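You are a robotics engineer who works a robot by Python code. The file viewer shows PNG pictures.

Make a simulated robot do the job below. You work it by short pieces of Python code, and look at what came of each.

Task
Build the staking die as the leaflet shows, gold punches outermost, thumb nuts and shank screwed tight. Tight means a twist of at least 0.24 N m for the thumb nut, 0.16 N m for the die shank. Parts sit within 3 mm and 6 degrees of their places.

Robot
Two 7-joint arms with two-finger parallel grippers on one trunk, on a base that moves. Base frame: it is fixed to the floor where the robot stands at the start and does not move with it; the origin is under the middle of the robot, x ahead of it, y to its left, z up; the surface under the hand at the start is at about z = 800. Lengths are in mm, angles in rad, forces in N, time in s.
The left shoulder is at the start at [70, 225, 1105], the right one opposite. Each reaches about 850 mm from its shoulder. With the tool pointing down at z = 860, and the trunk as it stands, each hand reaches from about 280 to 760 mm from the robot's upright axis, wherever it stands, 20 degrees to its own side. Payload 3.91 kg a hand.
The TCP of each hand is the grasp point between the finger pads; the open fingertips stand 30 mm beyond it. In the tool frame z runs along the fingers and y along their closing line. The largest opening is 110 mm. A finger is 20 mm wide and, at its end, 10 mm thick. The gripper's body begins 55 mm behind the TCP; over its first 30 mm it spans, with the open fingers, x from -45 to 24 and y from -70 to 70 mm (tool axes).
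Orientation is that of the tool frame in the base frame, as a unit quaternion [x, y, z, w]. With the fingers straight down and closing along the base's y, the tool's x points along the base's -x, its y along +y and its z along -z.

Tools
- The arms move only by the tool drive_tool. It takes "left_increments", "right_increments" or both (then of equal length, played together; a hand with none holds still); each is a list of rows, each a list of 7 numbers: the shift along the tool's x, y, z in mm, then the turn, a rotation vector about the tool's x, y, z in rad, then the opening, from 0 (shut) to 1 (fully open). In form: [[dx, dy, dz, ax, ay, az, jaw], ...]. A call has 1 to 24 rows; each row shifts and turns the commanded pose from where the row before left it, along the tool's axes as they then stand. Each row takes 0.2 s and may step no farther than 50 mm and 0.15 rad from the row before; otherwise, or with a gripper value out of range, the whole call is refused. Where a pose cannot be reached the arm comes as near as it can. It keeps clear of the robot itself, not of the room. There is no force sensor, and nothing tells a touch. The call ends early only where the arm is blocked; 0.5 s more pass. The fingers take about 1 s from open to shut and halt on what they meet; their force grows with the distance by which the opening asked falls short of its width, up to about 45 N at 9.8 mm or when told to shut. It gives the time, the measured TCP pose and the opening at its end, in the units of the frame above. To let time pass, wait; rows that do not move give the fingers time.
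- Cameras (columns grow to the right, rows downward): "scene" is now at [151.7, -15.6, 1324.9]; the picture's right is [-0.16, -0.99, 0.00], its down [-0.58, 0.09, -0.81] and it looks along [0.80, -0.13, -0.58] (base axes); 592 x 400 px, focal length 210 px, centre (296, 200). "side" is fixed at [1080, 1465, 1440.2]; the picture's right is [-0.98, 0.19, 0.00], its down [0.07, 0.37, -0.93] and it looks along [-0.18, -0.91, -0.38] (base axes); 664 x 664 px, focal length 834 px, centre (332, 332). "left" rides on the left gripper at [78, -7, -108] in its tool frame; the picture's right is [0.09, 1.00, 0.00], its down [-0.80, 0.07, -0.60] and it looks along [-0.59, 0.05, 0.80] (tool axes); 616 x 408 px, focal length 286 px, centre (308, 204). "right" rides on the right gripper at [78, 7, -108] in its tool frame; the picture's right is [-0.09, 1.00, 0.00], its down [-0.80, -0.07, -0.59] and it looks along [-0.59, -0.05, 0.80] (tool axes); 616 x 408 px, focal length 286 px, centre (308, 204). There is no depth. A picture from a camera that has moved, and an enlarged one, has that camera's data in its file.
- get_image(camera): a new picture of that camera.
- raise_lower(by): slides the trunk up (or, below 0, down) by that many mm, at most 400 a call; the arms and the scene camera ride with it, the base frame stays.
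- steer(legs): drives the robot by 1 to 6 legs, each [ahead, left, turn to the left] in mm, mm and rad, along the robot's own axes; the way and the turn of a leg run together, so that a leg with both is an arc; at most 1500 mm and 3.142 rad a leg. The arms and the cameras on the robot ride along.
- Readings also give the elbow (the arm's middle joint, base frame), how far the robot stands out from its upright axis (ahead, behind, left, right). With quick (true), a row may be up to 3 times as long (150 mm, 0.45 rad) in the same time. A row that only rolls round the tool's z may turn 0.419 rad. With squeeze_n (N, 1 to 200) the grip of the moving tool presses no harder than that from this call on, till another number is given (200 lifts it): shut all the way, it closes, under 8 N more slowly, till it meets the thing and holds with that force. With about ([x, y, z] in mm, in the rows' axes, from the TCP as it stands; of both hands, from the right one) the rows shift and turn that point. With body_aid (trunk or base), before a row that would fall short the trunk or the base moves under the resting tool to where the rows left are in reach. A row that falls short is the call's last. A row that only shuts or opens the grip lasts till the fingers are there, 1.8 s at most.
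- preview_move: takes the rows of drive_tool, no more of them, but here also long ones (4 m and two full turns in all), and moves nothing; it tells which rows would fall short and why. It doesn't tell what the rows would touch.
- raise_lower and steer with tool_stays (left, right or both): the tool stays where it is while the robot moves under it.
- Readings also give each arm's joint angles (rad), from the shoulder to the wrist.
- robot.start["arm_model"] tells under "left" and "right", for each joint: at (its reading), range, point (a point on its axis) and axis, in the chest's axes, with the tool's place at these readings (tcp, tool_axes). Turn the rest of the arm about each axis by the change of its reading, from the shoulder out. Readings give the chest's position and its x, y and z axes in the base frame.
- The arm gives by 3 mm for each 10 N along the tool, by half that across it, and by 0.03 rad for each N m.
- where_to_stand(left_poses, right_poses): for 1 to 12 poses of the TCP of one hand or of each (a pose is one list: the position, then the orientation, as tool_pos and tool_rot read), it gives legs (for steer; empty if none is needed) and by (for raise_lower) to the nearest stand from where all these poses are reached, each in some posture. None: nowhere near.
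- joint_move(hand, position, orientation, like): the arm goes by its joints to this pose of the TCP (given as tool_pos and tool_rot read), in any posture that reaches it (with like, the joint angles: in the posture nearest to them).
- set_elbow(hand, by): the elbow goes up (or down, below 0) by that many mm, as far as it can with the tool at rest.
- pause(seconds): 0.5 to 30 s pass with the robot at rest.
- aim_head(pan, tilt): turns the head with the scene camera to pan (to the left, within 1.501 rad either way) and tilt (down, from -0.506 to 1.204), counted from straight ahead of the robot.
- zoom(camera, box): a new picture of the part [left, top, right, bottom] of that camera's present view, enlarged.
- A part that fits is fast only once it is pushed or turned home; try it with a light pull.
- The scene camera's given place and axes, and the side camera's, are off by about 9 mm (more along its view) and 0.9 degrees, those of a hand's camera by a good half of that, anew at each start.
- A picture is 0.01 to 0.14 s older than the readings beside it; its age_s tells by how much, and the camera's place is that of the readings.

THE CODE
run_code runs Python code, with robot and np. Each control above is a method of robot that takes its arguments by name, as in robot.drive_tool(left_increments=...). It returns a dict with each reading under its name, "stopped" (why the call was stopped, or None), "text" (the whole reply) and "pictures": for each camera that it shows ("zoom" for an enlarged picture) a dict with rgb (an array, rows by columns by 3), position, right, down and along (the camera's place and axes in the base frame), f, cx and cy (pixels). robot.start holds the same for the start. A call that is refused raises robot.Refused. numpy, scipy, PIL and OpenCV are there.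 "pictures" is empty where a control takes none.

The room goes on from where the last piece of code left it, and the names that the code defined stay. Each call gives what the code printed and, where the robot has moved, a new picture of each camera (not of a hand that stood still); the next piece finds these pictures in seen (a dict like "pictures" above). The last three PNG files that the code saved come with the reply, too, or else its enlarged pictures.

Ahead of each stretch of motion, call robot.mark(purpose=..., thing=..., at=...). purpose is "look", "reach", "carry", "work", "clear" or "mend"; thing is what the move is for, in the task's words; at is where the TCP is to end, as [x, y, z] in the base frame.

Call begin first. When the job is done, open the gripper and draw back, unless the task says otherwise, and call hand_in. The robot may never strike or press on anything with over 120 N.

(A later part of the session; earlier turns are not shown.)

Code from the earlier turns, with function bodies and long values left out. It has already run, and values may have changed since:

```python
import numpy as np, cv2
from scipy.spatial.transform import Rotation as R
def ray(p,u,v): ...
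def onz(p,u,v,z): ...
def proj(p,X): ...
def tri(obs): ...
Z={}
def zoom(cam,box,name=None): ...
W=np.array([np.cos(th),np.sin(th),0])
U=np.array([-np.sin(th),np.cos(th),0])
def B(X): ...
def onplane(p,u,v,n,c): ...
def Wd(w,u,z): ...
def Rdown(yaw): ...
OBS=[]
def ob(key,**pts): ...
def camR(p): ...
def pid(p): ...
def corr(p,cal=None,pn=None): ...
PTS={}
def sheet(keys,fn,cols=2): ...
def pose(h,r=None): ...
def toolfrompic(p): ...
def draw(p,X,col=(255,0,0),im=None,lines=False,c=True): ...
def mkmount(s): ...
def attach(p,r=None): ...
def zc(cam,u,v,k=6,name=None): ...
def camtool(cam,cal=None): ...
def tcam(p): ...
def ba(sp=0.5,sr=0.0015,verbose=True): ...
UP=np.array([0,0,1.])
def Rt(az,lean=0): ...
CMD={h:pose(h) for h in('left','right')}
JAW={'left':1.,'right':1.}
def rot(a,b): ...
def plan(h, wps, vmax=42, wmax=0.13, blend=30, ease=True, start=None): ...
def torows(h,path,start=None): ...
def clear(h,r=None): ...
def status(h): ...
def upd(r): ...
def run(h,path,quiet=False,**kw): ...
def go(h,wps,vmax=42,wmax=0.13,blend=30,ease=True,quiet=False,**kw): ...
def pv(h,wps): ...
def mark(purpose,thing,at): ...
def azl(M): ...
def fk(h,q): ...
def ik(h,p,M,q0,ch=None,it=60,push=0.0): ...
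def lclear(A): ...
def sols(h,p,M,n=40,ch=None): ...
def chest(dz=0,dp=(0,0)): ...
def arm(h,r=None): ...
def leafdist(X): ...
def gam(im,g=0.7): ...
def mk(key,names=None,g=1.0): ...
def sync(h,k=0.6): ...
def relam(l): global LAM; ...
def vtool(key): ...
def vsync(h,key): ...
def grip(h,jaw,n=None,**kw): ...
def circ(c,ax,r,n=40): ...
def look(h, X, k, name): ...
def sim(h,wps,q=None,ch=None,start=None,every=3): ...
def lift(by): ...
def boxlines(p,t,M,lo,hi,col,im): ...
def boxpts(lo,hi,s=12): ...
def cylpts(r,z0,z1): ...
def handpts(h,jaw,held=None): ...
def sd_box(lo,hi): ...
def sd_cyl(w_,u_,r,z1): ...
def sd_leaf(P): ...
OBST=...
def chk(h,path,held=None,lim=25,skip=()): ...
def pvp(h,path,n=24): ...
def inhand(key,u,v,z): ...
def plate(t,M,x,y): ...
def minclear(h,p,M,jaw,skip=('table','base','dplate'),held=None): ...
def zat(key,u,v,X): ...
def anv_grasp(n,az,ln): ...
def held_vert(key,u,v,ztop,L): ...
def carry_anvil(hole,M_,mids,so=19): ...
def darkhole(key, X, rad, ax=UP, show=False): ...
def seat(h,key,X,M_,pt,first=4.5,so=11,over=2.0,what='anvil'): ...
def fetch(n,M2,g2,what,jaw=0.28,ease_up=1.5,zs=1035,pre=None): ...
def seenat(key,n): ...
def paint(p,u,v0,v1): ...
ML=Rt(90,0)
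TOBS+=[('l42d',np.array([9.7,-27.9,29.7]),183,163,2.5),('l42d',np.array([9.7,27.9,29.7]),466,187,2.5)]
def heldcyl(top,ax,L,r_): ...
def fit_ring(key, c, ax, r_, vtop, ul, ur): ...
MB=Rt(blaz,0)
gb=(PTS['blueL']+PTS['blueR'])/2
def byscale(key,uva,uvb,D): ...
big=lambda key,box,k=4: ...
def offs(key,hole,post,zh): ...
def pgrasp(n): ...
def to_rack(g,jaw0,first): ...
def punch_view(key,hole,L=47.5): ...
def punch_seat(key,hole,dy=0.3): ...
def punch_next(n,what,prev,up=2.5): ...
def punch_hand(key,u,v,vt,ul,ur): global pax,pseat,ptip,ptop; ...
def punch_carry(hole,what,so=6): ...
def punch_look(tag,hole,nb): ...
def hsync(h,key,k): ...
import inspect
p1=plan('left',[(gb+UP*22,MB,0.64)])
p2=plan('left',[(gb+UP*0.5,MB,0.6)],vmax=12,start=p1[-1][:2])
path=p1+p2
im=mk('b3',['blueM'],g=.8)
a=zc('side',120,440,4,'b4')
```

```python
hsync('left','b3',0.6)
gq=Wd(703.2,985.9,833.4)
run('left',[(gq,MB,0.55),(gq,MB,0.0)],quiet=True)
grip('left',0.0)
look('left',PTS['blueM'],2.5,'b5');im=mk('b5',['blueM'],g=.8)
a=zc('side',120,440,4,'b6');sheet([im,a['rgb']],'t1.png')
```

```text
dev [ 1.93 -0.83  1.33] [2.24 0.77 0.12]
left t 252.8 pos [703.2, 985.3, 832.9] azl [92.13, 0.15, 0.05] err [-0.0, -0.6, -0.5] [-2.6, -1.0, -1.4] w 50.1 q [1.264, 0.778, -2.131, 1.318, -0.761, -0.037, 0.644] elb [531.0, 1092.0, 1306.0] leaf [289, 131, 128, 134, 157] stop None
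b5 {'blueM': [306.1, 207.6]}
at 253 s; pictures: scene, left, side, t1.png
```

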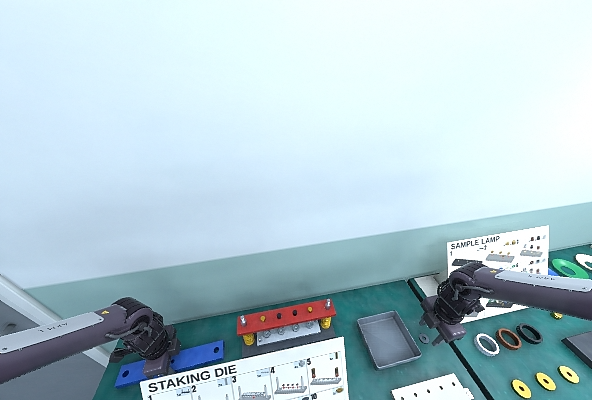

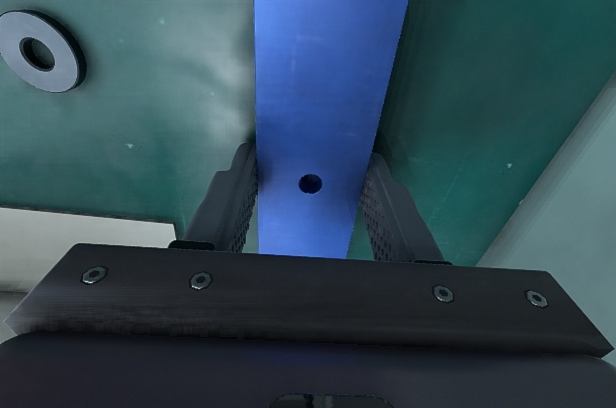

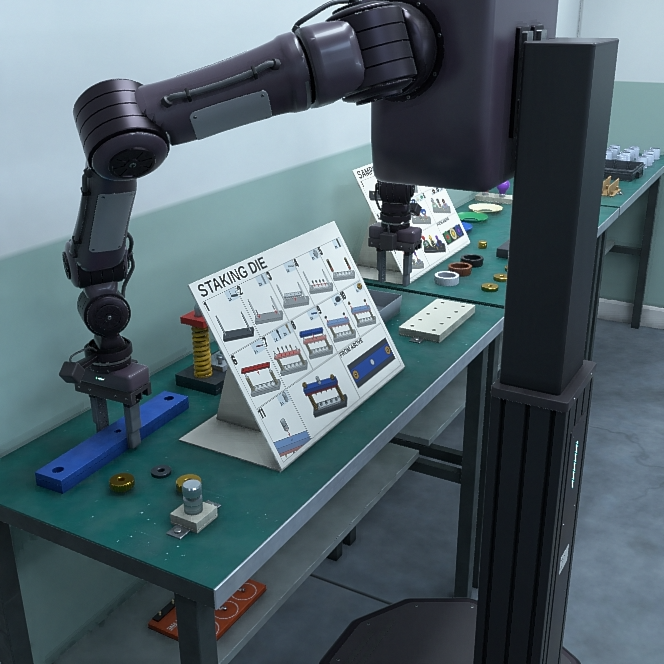

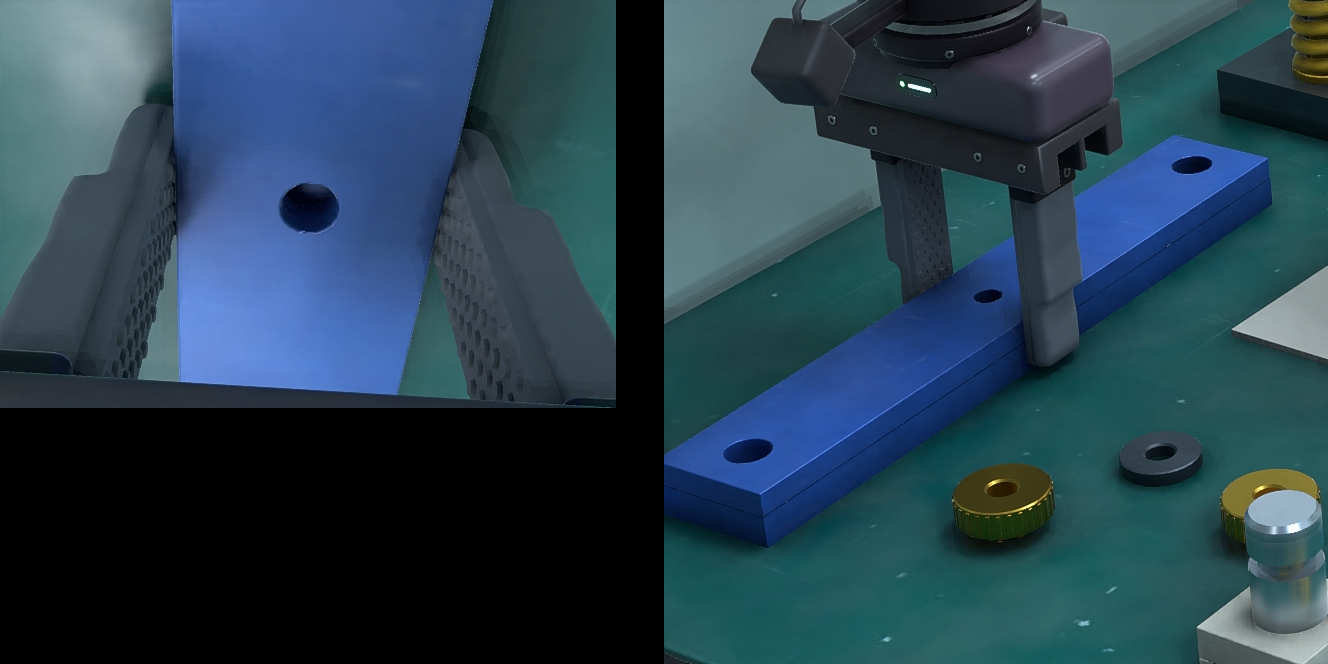

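```python
bc=inhand('b5',309.3,207.8,821.3);print(bc)
E=[inhand('b5',*uv,821.3) for uv in [(172.5,5),(180.3,378),(492.5,5),(398.5,392)]];print(np.array(E))
t,M=vtool('b5');print(B(t),azl(M))
yaw=np.mean([np.arctan2(E[0][1]-E[1][1],E[0][0]-E[1][0]),np.arctan2(E[2][1]-E[3][1],E[2][0]-E[3][0])]);print('yaw deg',np.degrees(yaw))
dB=B(PTS['blueL']-PTS['blueR']);print('plate az',np.degrees(np.arctan2(dB[1],dB[0])))
# plate frame in tool axes
ax_w=(PTS['blueL']-PTS['blueR']);ax_w[2]=0;ax_w/=np.linalg.norm(ax_w)
Mp=Rt(np.degrees(np.arctan2(dB[1],dB[0])),0);Rtp=M.T@Mp;print(R.from_matrix(Rtp).as_rotvec()*1000)
ba(False);print({k:B(PTS[k]).round(1).tolist() for k in ['blueR','blueM','blueL','topR','topL','wash1']})
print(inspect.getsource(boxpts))
```

```text
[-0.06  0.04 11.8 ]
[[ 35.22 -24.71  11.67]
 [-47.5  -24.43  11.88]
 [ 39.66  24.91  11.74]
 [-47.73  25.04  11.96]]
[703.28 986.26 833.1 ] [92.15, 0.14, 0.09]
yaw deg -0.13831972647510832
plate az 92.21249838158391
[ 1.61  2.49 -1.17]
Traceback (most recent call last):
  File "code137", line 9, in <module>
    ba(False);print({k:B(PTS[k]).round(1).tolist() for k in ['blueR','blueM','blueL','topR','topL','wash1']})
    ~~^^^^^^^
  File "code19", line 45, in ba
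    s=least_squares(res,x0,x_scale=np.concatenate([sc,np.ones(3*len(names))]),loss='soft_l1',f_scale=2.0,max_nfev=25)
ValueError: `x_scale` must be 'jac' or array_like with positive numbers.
at 253 s; pictures: none, as the robot has not moved
```

```python
ba(verbose=False);print({k:B(PTS[k]).round(1).tolist() for k in ['blueR','blueM','blueL','topR','topL','wash1']})
Rtp=Rtp@R.from_rotvec([0,0,-0.0006]).as_matrix()
mid=(PTS['topR']+PTS['topL'])/2;dP=B(PTS['topL']-PTS['topR']);azp=np.degrees(np.arctan2(dP[1],dP[0]));print(azp)
MT=Rt(azp,0)@Rtp.T
def tcp_blue(zbot): X=mid.copy();X[2]=zbot+21;return X-MT@bc
heldB=boxpts((-148,-25,11.8),(148,25,32.8))
t0,M0=CMD['left']
tgt=tcp_blue(976.7+6);print(B(tgt),azl(MT))
p1=plan('left',[(t0+UP*12,M0)],vmax=8,ease=False)
p2=plan('left',[(t0+UP*120-U*8+W*3,MT),(Wd(713,950,1035),MT),(Wd(715,800,1048),MT),(tgt+UP*28+U*25,MT),(tgt+UP*12,MT),(tgt,MT)],blend=20,vmax=38,start=p1[-1][:2])
path=p1+p2;chk('left',path,heldB,lim=25);print(pvp('left',path))
```

```text
cost 1672.3 n 334
{'blueR': [707.8, 858.1, 821.1], 'blueM': [702.9, 986.1, 821.0], 'blueL': [698.0, 1114.4, 820.9], 'topR': [716.5, 497.1, 971.3], 'topL': [715.7, 753.9, 976.4], 'wash1': [612.5, 184.4, 805.8]}
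90.16322513367444
[ 716.05  625.59 1015.5 ] [90.06, 0.14, 0.09]
near: {'fing-table': (8.4, 0), 'held-table': (5.6, 0), 'held-postR': (7.0, 17), 'held-postL': (6.4, 17)} rows 18
every row is in reach
True
at 253 s; pictures: scene, side
```

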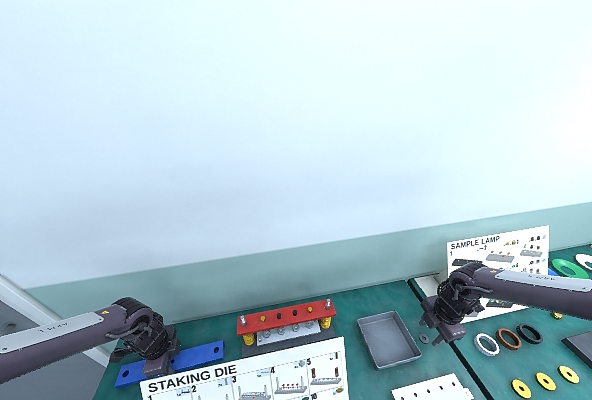

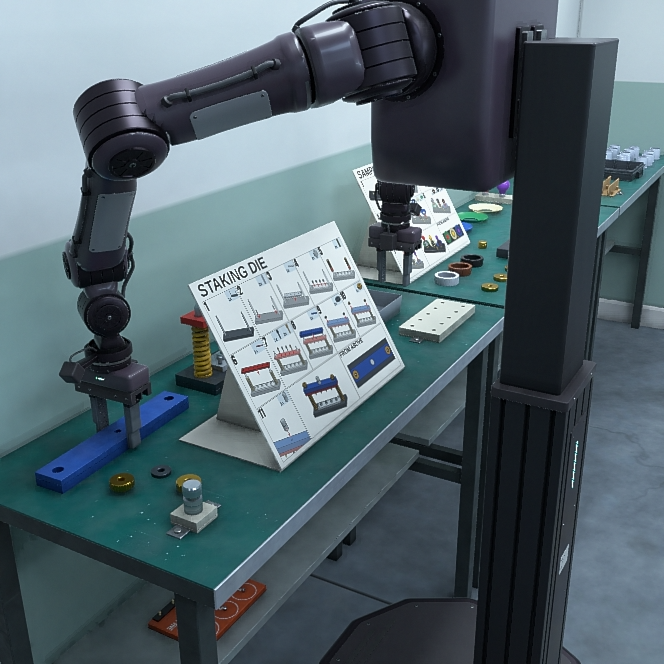

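```python
for k in ['l1','l2','b1','b2','b3','b4','b5','b6','r80','s79','s80','s73','s74','s78','r73','r74','r75','r78']:
    o=[x for x in OBS if x[1]==k]
    if o: print(k,[(x[0],x[2]) for x in o],Z[k]['cam'])
print([ (t[0]) for t in TOBS])
```

```text
l1 [('left', 'holeR'), ('left', 'topR')] side
b1 [('left', 'blueM')] left
b2 [('left', 'blueR')] left
r80 [('right', 'wash1')] right
['fl-1', 'fl-1', 'fl1', 'fl1', 'fr-1', 'fr-1', 'fr1', 'fr1', 'r3d', 'r3d', 'l42d', 'l42d']
at 253 s; pictures: none, as the robot has not moved
```

```python
OBS[:]=[x for x in OBS if x[1]!='l1']
PTS['topR']=Wd(714.6,497.9,976.8)
ba(verbose=False);ba(verbose=['topR','topL','holeR','p1','p4']);print({k:B(PTS[k]).round(1).tolist() for k in ['blueR','blueM','blueL','topR','topL','wash1']})
mid=(PTS['topR']+PTS['topL'])/2;dP=B(PTS['topL']-PTS['topR']);azp=np.degrees(np.arctan2(dP[1],dP[0]));print(azp)
```

```text
cost 80.4 n 332
cost 80.4 n 332
left [-1.31, 1.04, 8.86] [2.3, 1.8, 0.4] sd [0.29, 0.27, 0.41] [1.1, 1.1, 1.0]
right [-0.59, -1.83, 8.94] [3.8, 5.5, -5.9] sd [0.2, 0.24, 0.28] [1.0, 0.8, 0.8]
scene [-0.58, 3.31, 11.81] [-1.6, 8.8, 18.5] sd [1.64, 1.38, 1.26] [2.1, 2.1, 1.6]
side [-4.35, 1.3, -4.91] [8.2, 9.8, 10.4] sd [1.8, 1.96, 1.46] [1.3, 1.1, 1.2]
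holeR [727.53, 531.83, 821.65] [0.27, 0.31, 0.53]
topR [714.47, 497.85, 977.13] [0.41, 0.47, 1.08]
topL [715.69, 753.78, 976.62] [0.21, 0.21, 0.36]
p1 [716.11, 698.52, 932.94] [0.36, 0.32, 0.55]
p4 [715.03, 554.09, 932.93] [0.34, 0.33, 0.56]
{'blueR': [707.6, 857.9, 821.3], 'blueM': [702.7, 985.8, 821.2], 'blueL': [697.7, 1114.0, 821.2], 'topR': [714.5, 497.9, 977.1], 'topL': [715.7, 753.8, 976.6], 'wash1': [612.5, 184.4, 805.6]}
89.72614055150291
at 253 s; pictures: none, as the robot has not moved
```

```python
MT=Rt(azp,0)@Rtp.T
t0,M0=CMD['left']
tgt=tcp_blue(976.7+6);print(B(tgt),azl(MT))
p1=plan('left',[(t0+UP*12,M0)],vmax=8,ease=False)
p2=plan('left',[(t0+UP*120-U*8+W*3,MT),(Wd(713,950,1035),MT),(Wd(715,800,1048),MT),(tgt+UP*28+U*25,MT),(tgt+UP*12,MT),(tgt,MT)],blend=20,vmax=38,start=p1[-1][:2])
path=p1+p2;b=chk('left',path,heldB,lim=25)
mark('carry','blue plate',tcp_blue(933));run('left',path)
zc('scene',248,305,6,'s81L');zc('scene',325,295,6,'s81R');zc('side',215,300,6,'d81');look('left',pose('left')[0]+pose('left')[1]@bc,2.5,'b81')
sheet([Z[k]['rgb'] for k in ['s81L','s81R','d81','b81']],'t1.png')
```

```text
[ 715.02  625.91 1015.5 ] [89.62, 0.14, 0.09]
near: {'fing-table': (8.4, 0), 'held-table': (5.6, 0), 'held-postR': (7.0, 17), 'held-postL': (6.4, 17)} rows 18
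left t 257.8 pos [713.9, 627.2, 1014.3] azl [89.61, 0.4, 0.32] err [-1.1, 1.3, -1.2] [-4.5, -4.0, -0.2] w 50.1 q [1.55, 0.04, -1.923, 1.339, -1.211, 0.052, 1.321] elb [617.0, 886.0, 1377.0] leaf [312, 247, 189, 153, 130] stop None
at 258 s; pictures: scene, left, side, t1.png
```

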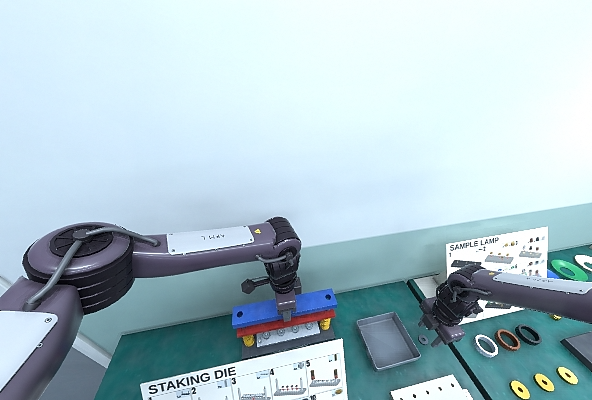

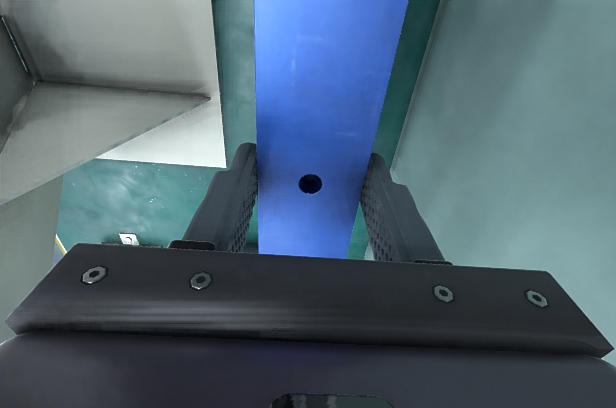

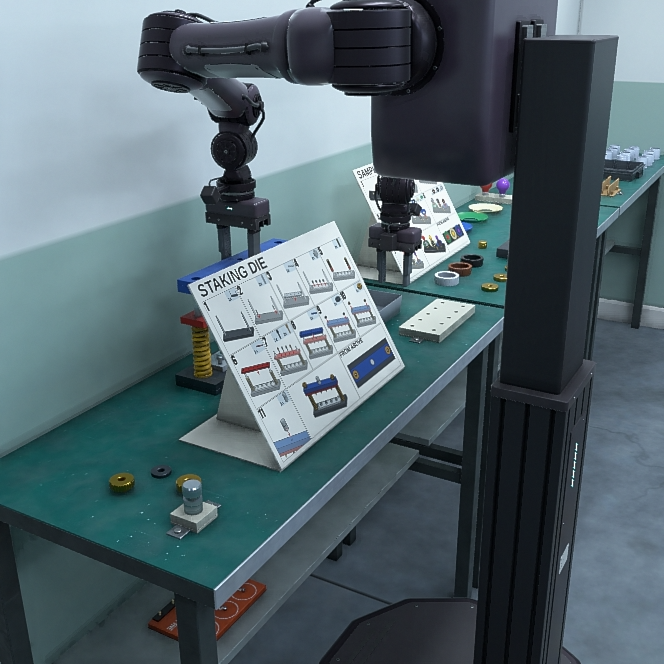

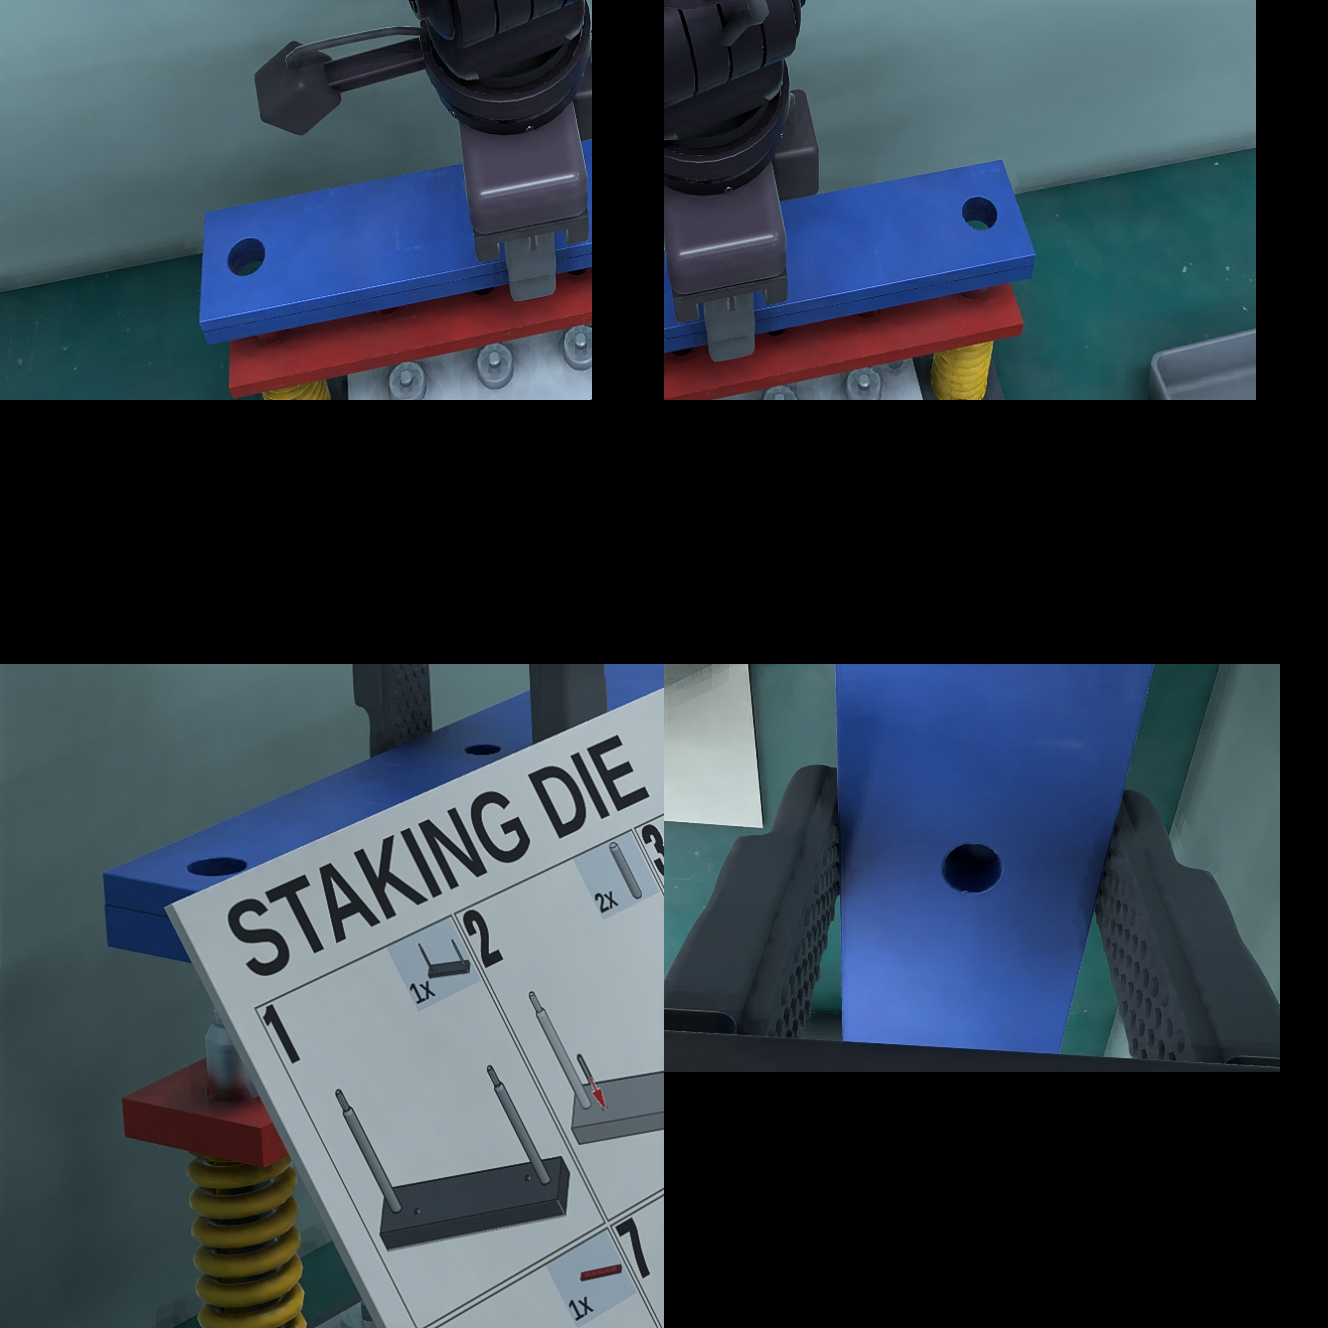

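```python
t,M=vtool('b81');print(B(t),azl(M))
hL=bc+Rtp@np.array([128,0,0]);hR=bc+Rtp@np.array([-128,0,0])
print('kin',B(t+M@hL),B(t+M@hR))
print('scene',B(onz(corr(Z['s81L']),246.3,256.8,(t+M@hL)[2])),B(onz(corr(Z['s81R']),315.7,213.8,(t+M@hR)[2])))
print('posts by scene s80',B(onz(corr(Z['s80']),81.5,183.5,976.6)),B(onz(corr(Z['s80']),513.5,98.5,976.8)))
print('posts',B(PTS['topL']),B(PTS['topR']))
print('side',proj(corr(Z['d81']),t+M@hL),proj(corr(Z['d81']),t+M@bc))
print([k for k in PTS])
```

```text
[ 714.72  627.36 1014.16] [89.59, 0.34, 0.3]
kin [ 715.51  755.22 1001.92] [ 714.13  499.23 1002.8 ]
scene [ 715.35  755.7  1001.92] [ 713.45  499.39 1002.8 ]
posts by scene s80 [715.42 753.72 976.6 ] [714.48 498.06 976.8 ]
posts [715.69 753.78 976.62] [714.47 497.85 977.13]
side [218.63 201.86] [483.42  85.18]
['holeR', 'topR', 'cFR', 'holeL', 'topL', 'cFL', 'k2', 'blueFR', 'redL', 'red4', 'redFL', 'cNL', 'pinF', 'pinN', 'rackFR', 'rackNR', 'wash1', 'redR', 'red1', 'an4', 'an3', 'an2', 'pu4', 'pu3', 'pu2', 'pu1', 'rackFL', 'red3', 'red2', 'rackNL', 'an1', 'dN', 'dp1', 'dp2', 'dpNR', 'dpNL', 'dp3', 'blueR', 'blueM', 'blueL', 'wash2', 'nut1', 'dowL', 'dF', 'dpFL', 'cNR', 'dp4', 'a3', 'a2', 'a1', 'eFL', 'eNL', 'dowL2', 'a4', 'shank', 'nut2', 'sA', 'sB', 'redNL', 'dowR2', 'eFR', 'p1', 'p2', 'p3', 'p4']
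at 258 s; pictures: none, as the robot has not moved
```

```python
hsync('left','b81',0.6)
tq=tcp_blue(958.0)+W*0.2
go('left',[(tq+UP*19,MT),(tq,MT)],vmax=7,blend=2)
def bview(tag):
    zc('scene',245,312,6,'s%sL'%tag);zc('scene',325,298,6,'s%sR'%tag);zc('side',215,300,6,'d%s'%tag);look('left',pose('left')[0]+pose('left')[1]@bc,2.5,'b%s'%tag)
    t,M=vtool('b%s'%tag);print('tool',B(t),azl(M),'holes',B(t+M@hL),B(t+M@hR));ims=[]
    for k,h in(('s%sL'%tag,hL),('s%sR'%tag,hR)):
        c=proj(corr(Z[k]),t+M@h);x0,y0=int(c[0])-40,int(c[1])-40;print(k,'crop origin',x0,y0,'x8')
        ims.append(cv2.resize(gam(Z[k]['rgb'],.65)[y0:y0+80,x0:x0+80],None,fx=8,fy=8,interpolation=cv2.INTER_CUBIC))
    sheet(ims,'t1.png');sheet([Z['d%s'%tag]['rgb'],Z['b%s'%tag]['rgb']],'t2.png')
bview('82')
```

```text
dev [-0.3   1.45 -1.34] [-3.46 -3.52 -0.61]
left t 259.1 pos [715.1, 625.7, 992.0] azl [89.61, 0.3, 0.12] err [-0.1, -0.2, 1.2] [-2.8, -0.4, -0.2] w 50.1 q [1.506, 0.016, -1.948, 1.286, -1.18, 0.037, 1.299] elb [613.0, 878.0, 1363.0] leaf [299, 229, 174, 143, 130] stop None
tool [715.84 625.92 991.64] [89.57, 0.28, 0.16] holes [716.66 753.79 979.53] [715.18 497.8  980.15]
s82L crop origin 236 194 x8
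s82R crop origin 274 176 x8
at 259 s; pictures: scene, left, side, t1.png, t2.png
```

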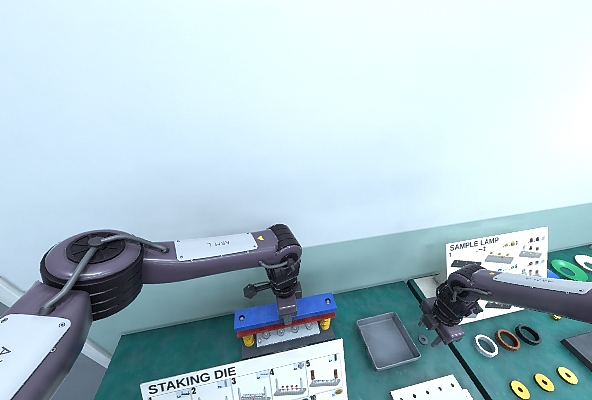

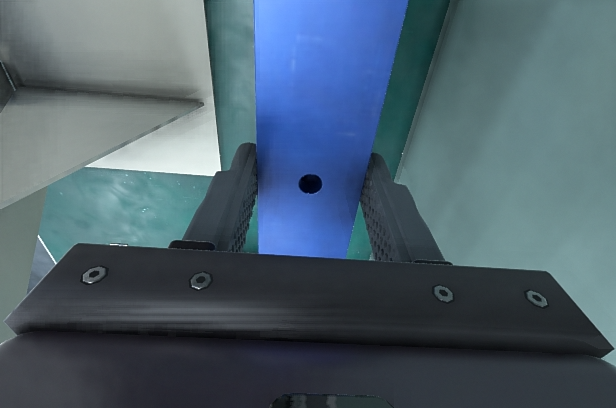

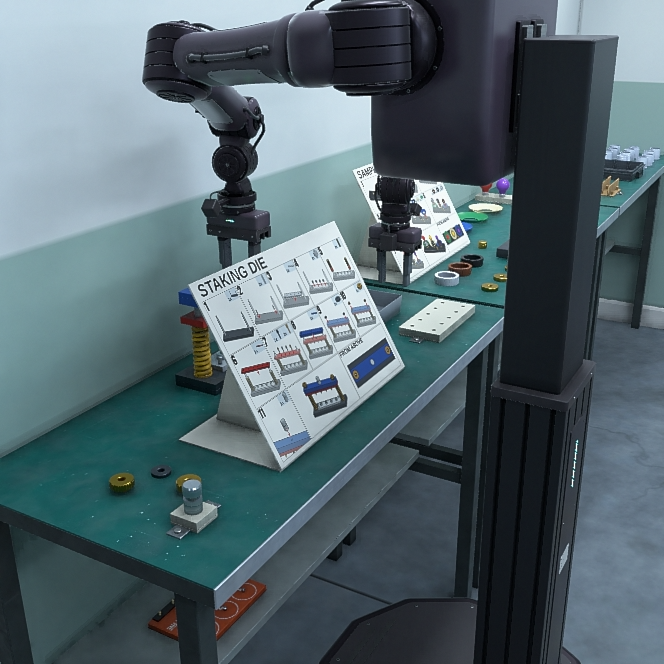

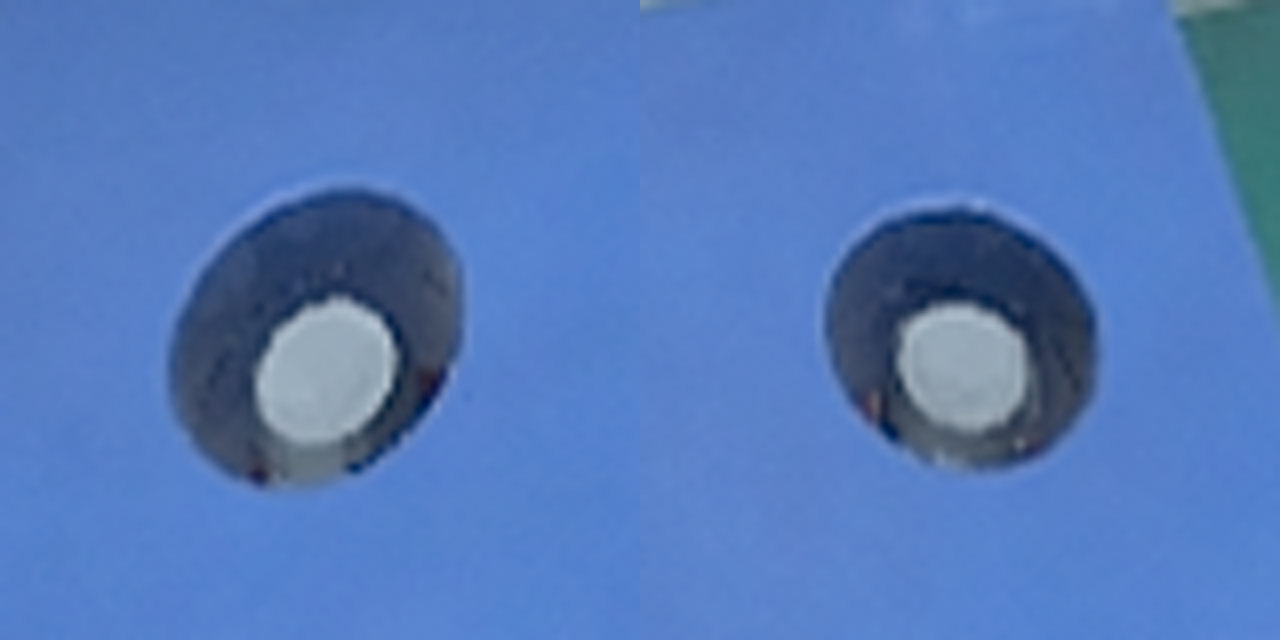

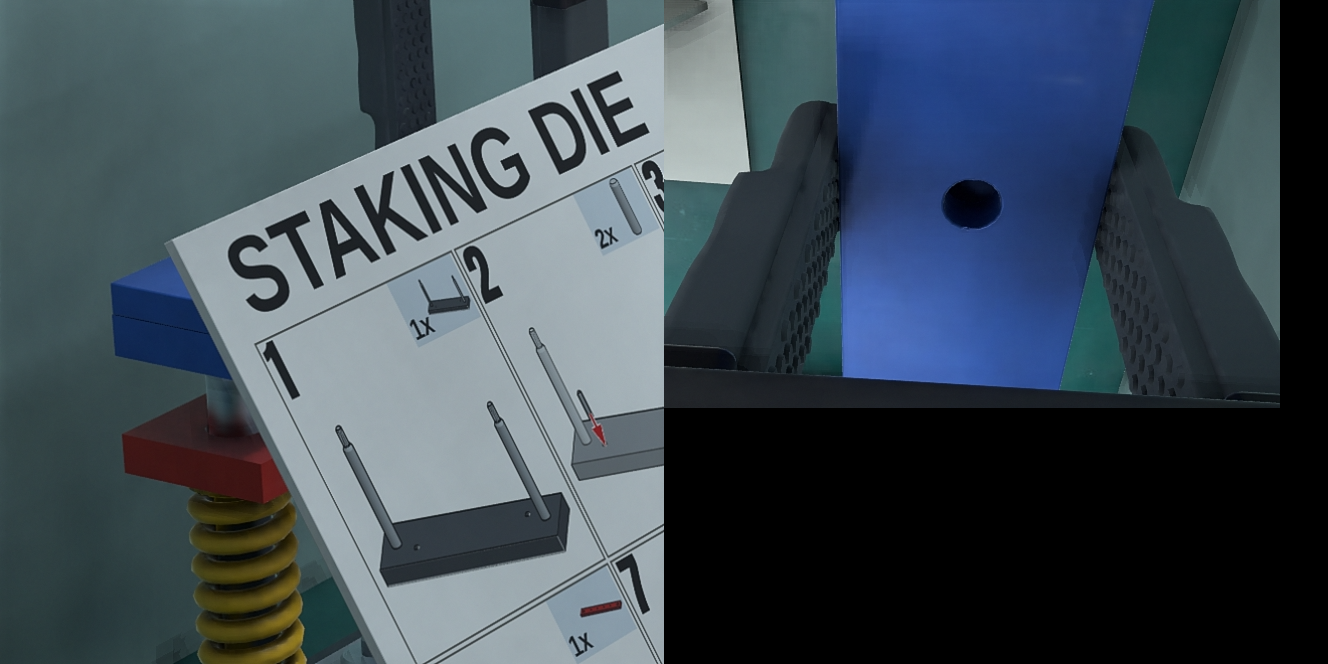

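```python
cL=lambda x,y:(236+x/8,194+y/8);cR=lambda x,y:(274+(x-640)/8,176+y/8)
print(offs('s82L',cL(316.5,338),cL(327,371),979.6),offs('s82R',cR(962,338),cR(963,367),980.1))
```

```text
[-0.53 -0.13] [-0.04 -0.34]
at 259 s; pictures: none, as the robot has not moved
```

```python
c,Mc=CMD['left'];Rz=lambda d:R.from_rotvec(UP*np.radians(d)).as_matrix()
M2=Rz(0.1)@Mc;c2=c-W*0.3-U*0.2
go('left',[(c2-UP*2,M2),(c2-UP*10.5,M2)],vmax=3.5,blend=1)
e=B(pose('left')[0]-CMD['left'][0]);er=np.abs(rot(CMD['left'][1],pose('left')[1])).max();print(e,er)
if e[2]<3 and er<0.012:
    t=c2.copy();t[2]=933+32.8-2.0
    go('left',[(t,M2)],vmax=5)
    print('plate bottom',pose('left')[0][2]-32.8)
zc('scene',285,315,5,'s83');zc('side',205,325,6,'d83');look('left',pose('left')[0]+pose('left')[1]@bc,2.5,'b83')
sheet([Z[k]['rgb'] for k in ['s83','b83','d83']],'t1.png')
```

```text
left t 260.4 pos [714.0, 625.9, 980.7] azl [89.61, 0.25, 0.27] err [-0.9, 0.2, 0.4] [-1.8, -3.0, -1.9] w 50.1 q [1.487, 0.012, -1.958, 1.274, -1.166, 0.026, 1.293] elb [614.0, 878.0, 1358.0] leaf [293, 221, 166, 138, 129] stop None
[-0.9   0.17  0.4 ] 0.0030353150663507923
left t 261.7 pos [715.5, 625.7, 966.8] azl [89.61, 0.2, 0.16] err [0.6, -0.0, 3.0] [-1.0, -1.2, -1.9] w 50.1 q [1.459, -0.005, -1.974, 1.232, -1.147, 0.019, 1.274] elb [612.0, 873.0, 1349.0] leaf [285, 210, 158, 134, 130] stop None
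plate bottom 934.0
at 262 s; pictures: scene, left, side, t1.png
```

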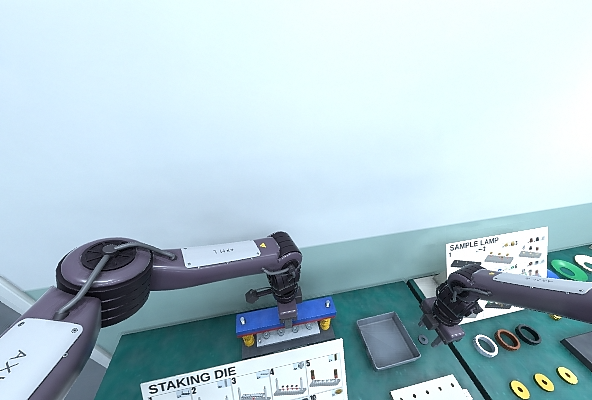

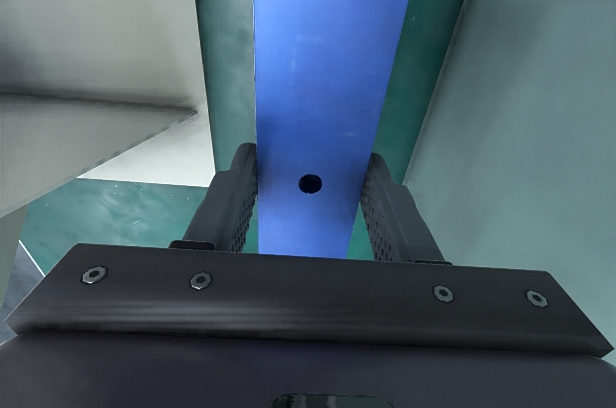

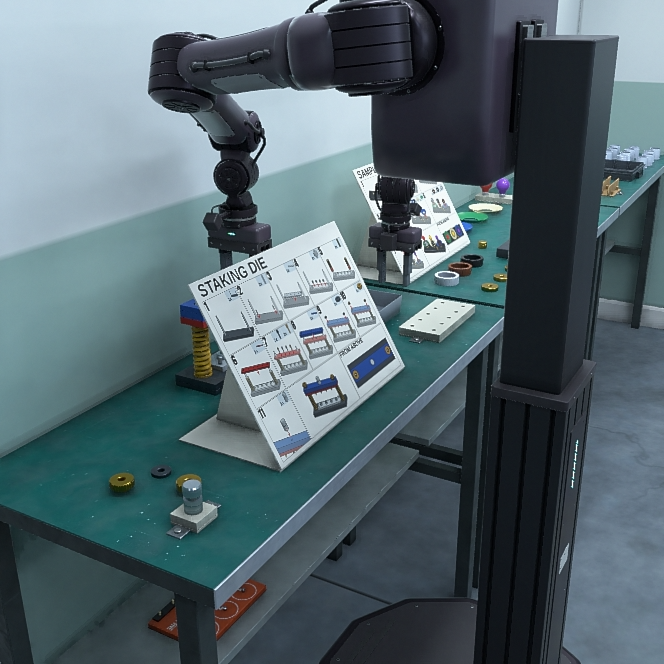

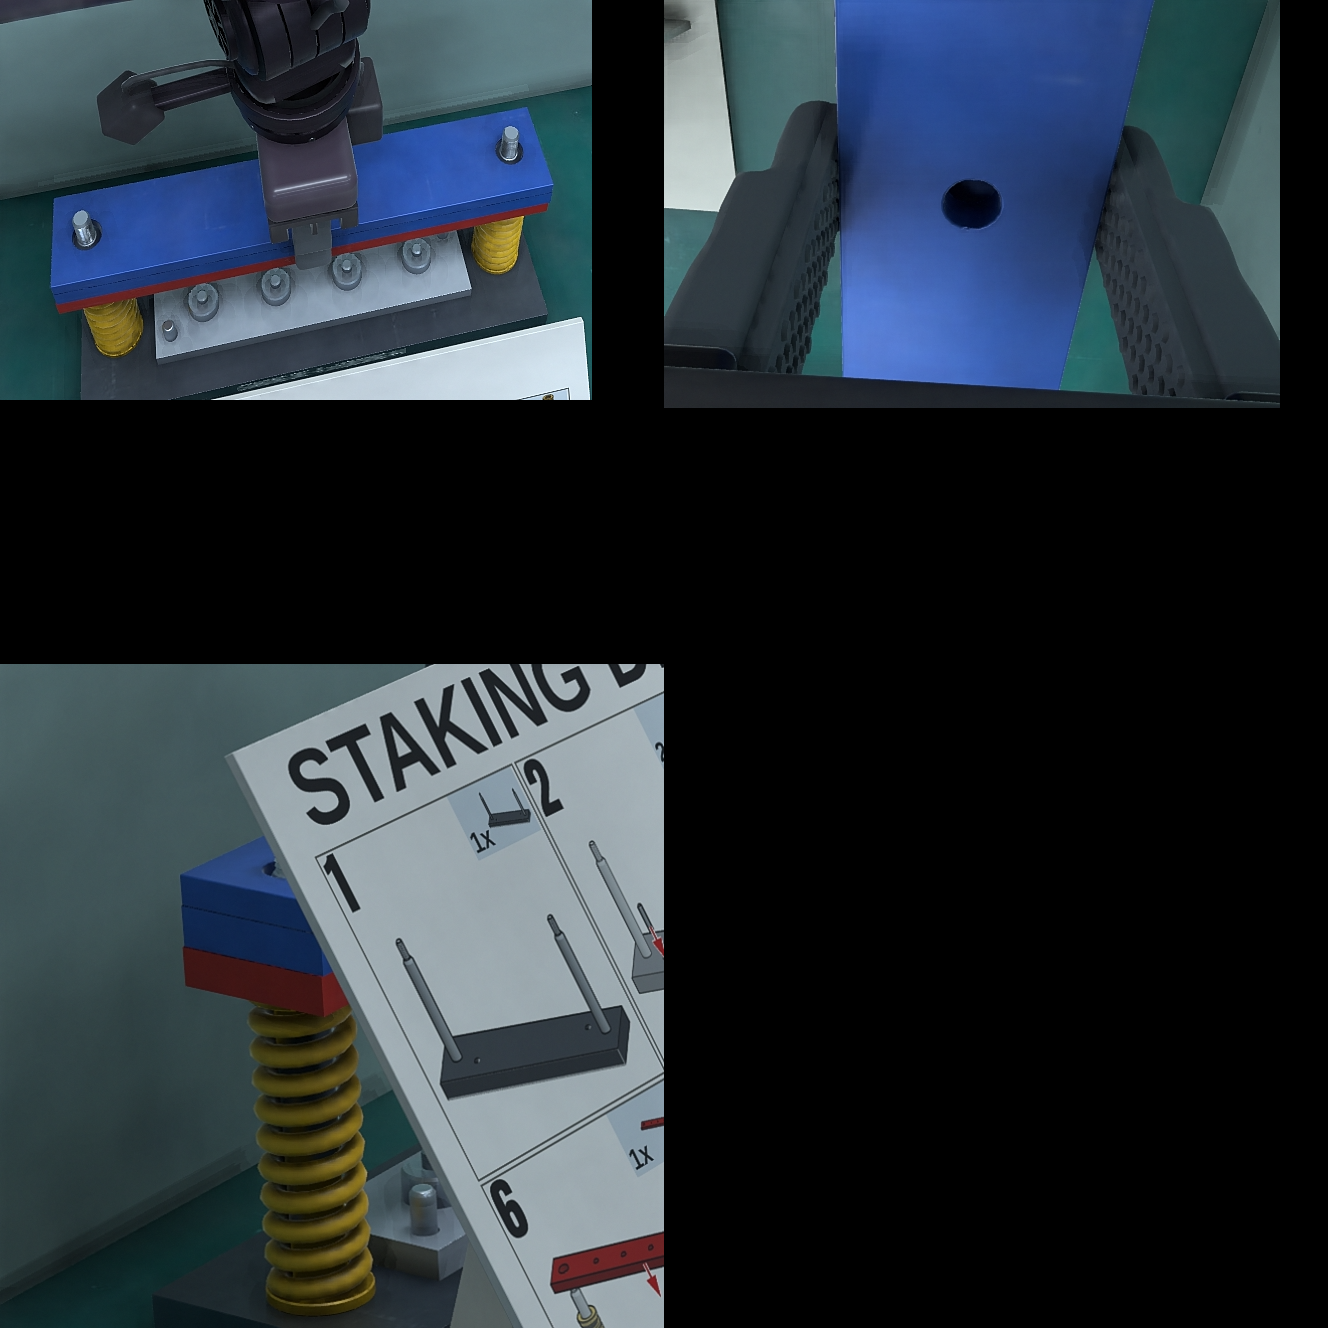

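```python
OBST['blue']=sd_box((690,478,921),(740.5,774,954.3))
c,Mc=CMD['left']
gw2=PTS['wash2'].copy();gw2[2]=800.3+1.2+29.7
c1=c+UP*2.5
wps=[(c1+UP*40,Mc,0.62),(Wd(715,660,1030),ML,0.58),(Wd(712,800,1035),ML,0.5),(Wd(700,985,1000),ML,0.46),(gw2+UP*110+U*4+W*12,ML,0.46),(gw2+UP*40,ML,0.46)]
JAW['left']=0.62
path=plan('left',wps,start=(c1,Mc));b=chk('left',path,lim=30);print(pvp('left',path))
JAW['left']=0.0
```

```text
near: {'fing-red': (24.6, 0), 'fing-blue': (8.8, 0), 'wrist-leaf': (24.3, 15)} rows 16
every row is in reach
True
at 262 s; pictures: scene, side
```

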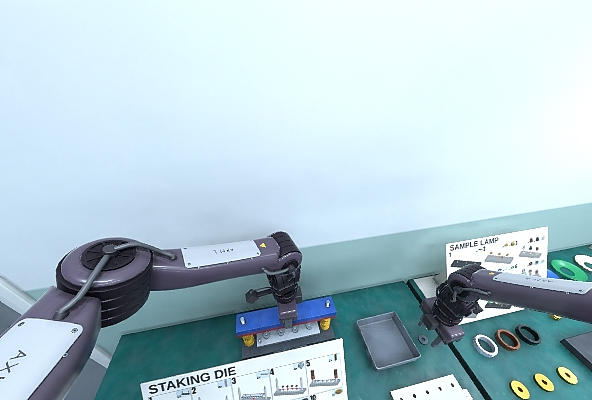

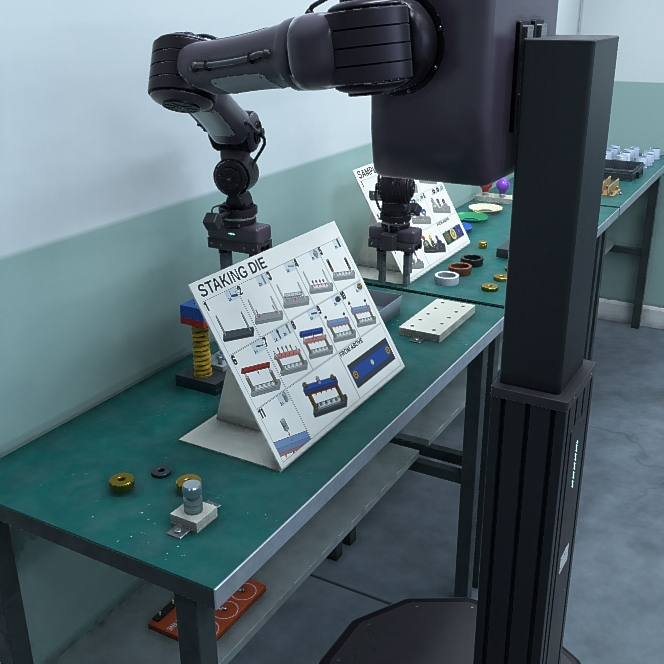

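```python
q=sim('left',[w[:2] for w in wps]+[(gw2,ML)],start=(c1,Mc),every=2)
```

```text
[ 715.  633. 1003.] [89.73, 0.14] [ 1.56  0.03 -1.99  1.32 -1.16  0.09  1.32] 0.0 [ 616.  879. 1379.] [314, 237, 183, 150, 132]
[ 714.  699. 1031.] [90.0, 0.0] [ 1.7   0.22 -2.06  1.55 -1.11  0.13  1.35] 0.0 [ 612.  938. 1419.] [349, 260, 203, 165, 131]
[ 712.  780. 1034.] [90.0, 0.0] [ 1.75  0.45 -2.12  1.7  -1.08  0.1   1.24] 0.0 [ 593. 1005. 1430.] [361, 263, 204, 165, 129]
[ 708.  860. 1024.] [90.0, 0.0] [ 1.73  0.68 -2.14  1.76 -1.09  0.04  1.06] 0.0 [ 560. 1067. 1420.] [367, 254, 194, 156, 125]
[ 703.  939. 1009.] [90.0, 0.0] [ 1.68  0.9  -2.12  1.74 -1.1  -0.01  0.84] 0.0 [ 519. 1115. 1403.] [373, 240, 179, 143, 120]
[673. 996. 984.] [90.0, 0.0] [ 1.58  1.1  -2.07  1.77 -1.09 -0.09  0.66] 0.0 [ 473. 1150. 1383.] [380, 215, 152, 119, 107]
[ 610. 1022.  944.] [90.0, 0.0] [ 1.39  1.27 -2.    1.86 -0.99 -0.22  0.55] 0.0 [ 423. 1173. 1364.] [389, 175, 111, 89, 88]
[ 588. 1024.  871.] [90.0, 0.0] [ 1.12  1.2  -1.94  1.74 -0.8  -0.27  0.47] 0.0 [ 431. 1165. 1330.] [369, 125, 86, 86, 92]
end [ 1.    1.12 -1.91  1.61 -0.71 -0.27  0.43] 0.0 [ 441. 1154. 1306.] [348, 108, 89, 89, 100]
at 262 s; pictures: none, as the robot has not moved
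```

```python
mark('clear','blue plate',c1+UP*40);run('left',[(c1,Mc,0.62)],quiet=True);sync('left',0.4)
path=plan('left',wps)
mark('reach','washer',gw2);run('left',path)
look('left',PTS['wash2'],3,'w84');im=mk('w84',['wash2'],g=.8)
look('left',PTS['nut1'],3,'n84a');i1=mk('n84a',['nut1'],g=.8)
look('left',PTS['nut2'],3,'n84b');i2=mk('n84b',['nut2'],g=.8)
zc('scene',285,315,5,'s84')
sheet([im,Z['s84']['rgb'],i1,i2],'t1.png')
```

```text
left t 266.5 pos [587.1, 1022.2, 871.4] azl [89.87, -0.01, 0.26] err [0.3, -1.1, 0.2] [0.2, -4.5, -2.3] w 50.8 q [1.295, 1.194, -2.142, 1.784, -0.763, -0.257, 0.522] elb [437.0, 1170.0, 1336.0] leaf [370, 124, 85, 85, 90] stop None
w84 {'wash2': [308.0, 206.3]}
n84a {'nut1': [308.1, 207.6]}
n84b {'nut2': [305.9, 94.2]}
at 267 s; pictures: scene, left, side, t1.png
```

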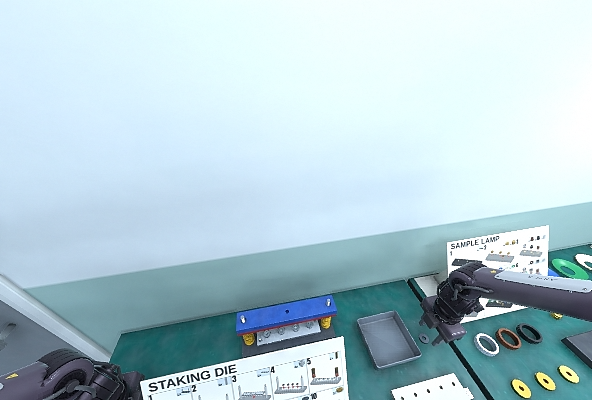

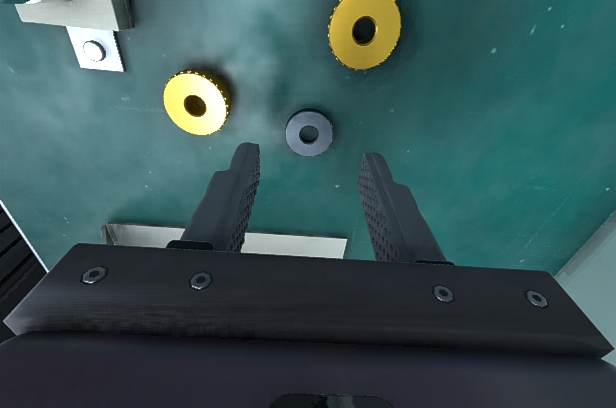

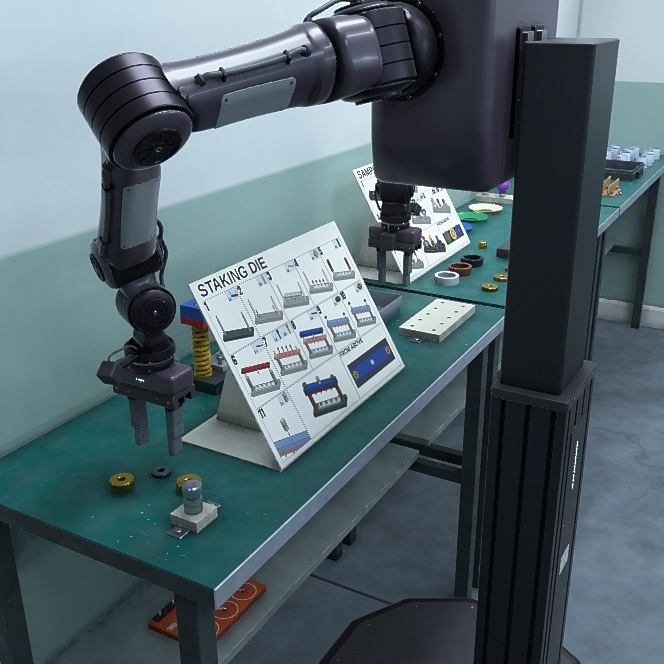

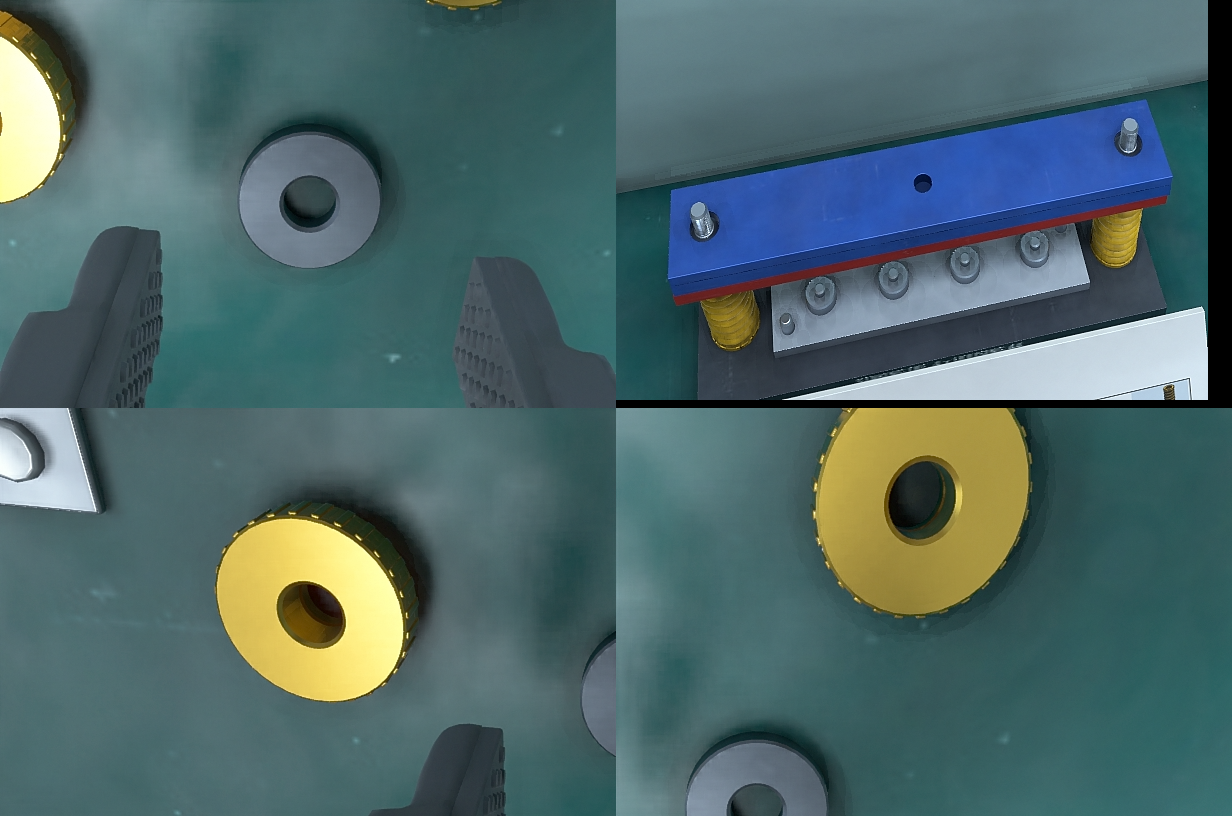

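```python
ob('w84',wash2=(310,204));ob('n84a',nut1=(311,206));ob('n84b',nut2=(307.3,92.3));ob('s84',topL=(698.5-616,209.3),topR=(1130-616,125.3))
ba(verbose=['wash1','wash2','nut1','nut2','topL','topR'])
q=corr(Z['w84']);print('OD',np.linalg.norm(onz(q,239,201,805.3)-onz(q,381,201,805.3)),'ID',np.linalg.norm(onz(q,280.5,204,805.3)-onz(q,339.5,204,805.3)))
q=corr(Z['n84b']);z=PTS['nut2'][2];print('nut OD',np.linalg.norm(onz(q,200,92,z)-onz(q,414,80,z)),'ID',np.linalg.norm(onz(q,268,95,z)-onz(q,347,90,z)),np.linalg.norm(onz(q,273,95,z)-onz(q,340,90,z)))
print('wash2 seen',B(onz(corr(Z['w84']),310,204,805.3)),'tool',B(vtool('w84')[0]))
print('wash1 seen',B(onz(corr(Z['r80']),312.7,200.5,805.3)),'tool',B(vtool('r80')[0]))
print('centre hole',B(onz(corr(Z['s84']),923-616,182.7,954.3)))
```

```text
cost 81.1 n 337
left [-1.33, 1.06, 8.81] [2.3, 1.8, 0.4] sd [0.29, 0.26, 0.41] [1.1, 1.1, 1.0]
right [-0.58, -1.83, 8.96] [3.9, 5.5, -5.9] sd [0.2, 0.23, 0.28] [1.0, 0.8, 0.8]
scene [-0.59, 3.28, 11.81] [-1.6, 8.8, 18.5] sd [1.64, 1.37, 1.24] [2.1, 2.1, 1.5]
side [-4.4, 1.36, -5.04] [8.2, 9.8, 10.4] sd [1.8, 1.96, 1.45] [1.3, 1.1, 1.2]
topR [714.48, 497.86, 977.1] [0.41, 0.47, 1.08]
topL [715.71, 753.78, 976.61] [0.21, 0.2, 0.36]
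wash1 [612.5, 184.38, 805.61] [0.36, 0.25, 0.47]
wash2 [586.78, 1023.35, 804.9] [0.32, 0.39, 0.46]
nut1 [522.61, 1039.32, 815.21] [0.32, 0.36, 0.45]
nut2 [608.03, 1081.97, 815.47] [0.33, 0.39, 0.53]
OD 29.25089950062902 ID 12.180131854172625
nut OD 33.693199924944764 ID 12.48080859935893 10.579281085580517
wash2 seen [ 586.81 1023.57  805.3 ] tool [ 586.98 1022.64  871.96]
wash1 seen [612.47 184.51 805.3 ] tool [611.72 183.6  871.54]
centre hole [716.42 625.06 954.3 ]
at 267 s; pictures: none, as the robot has not moved
```

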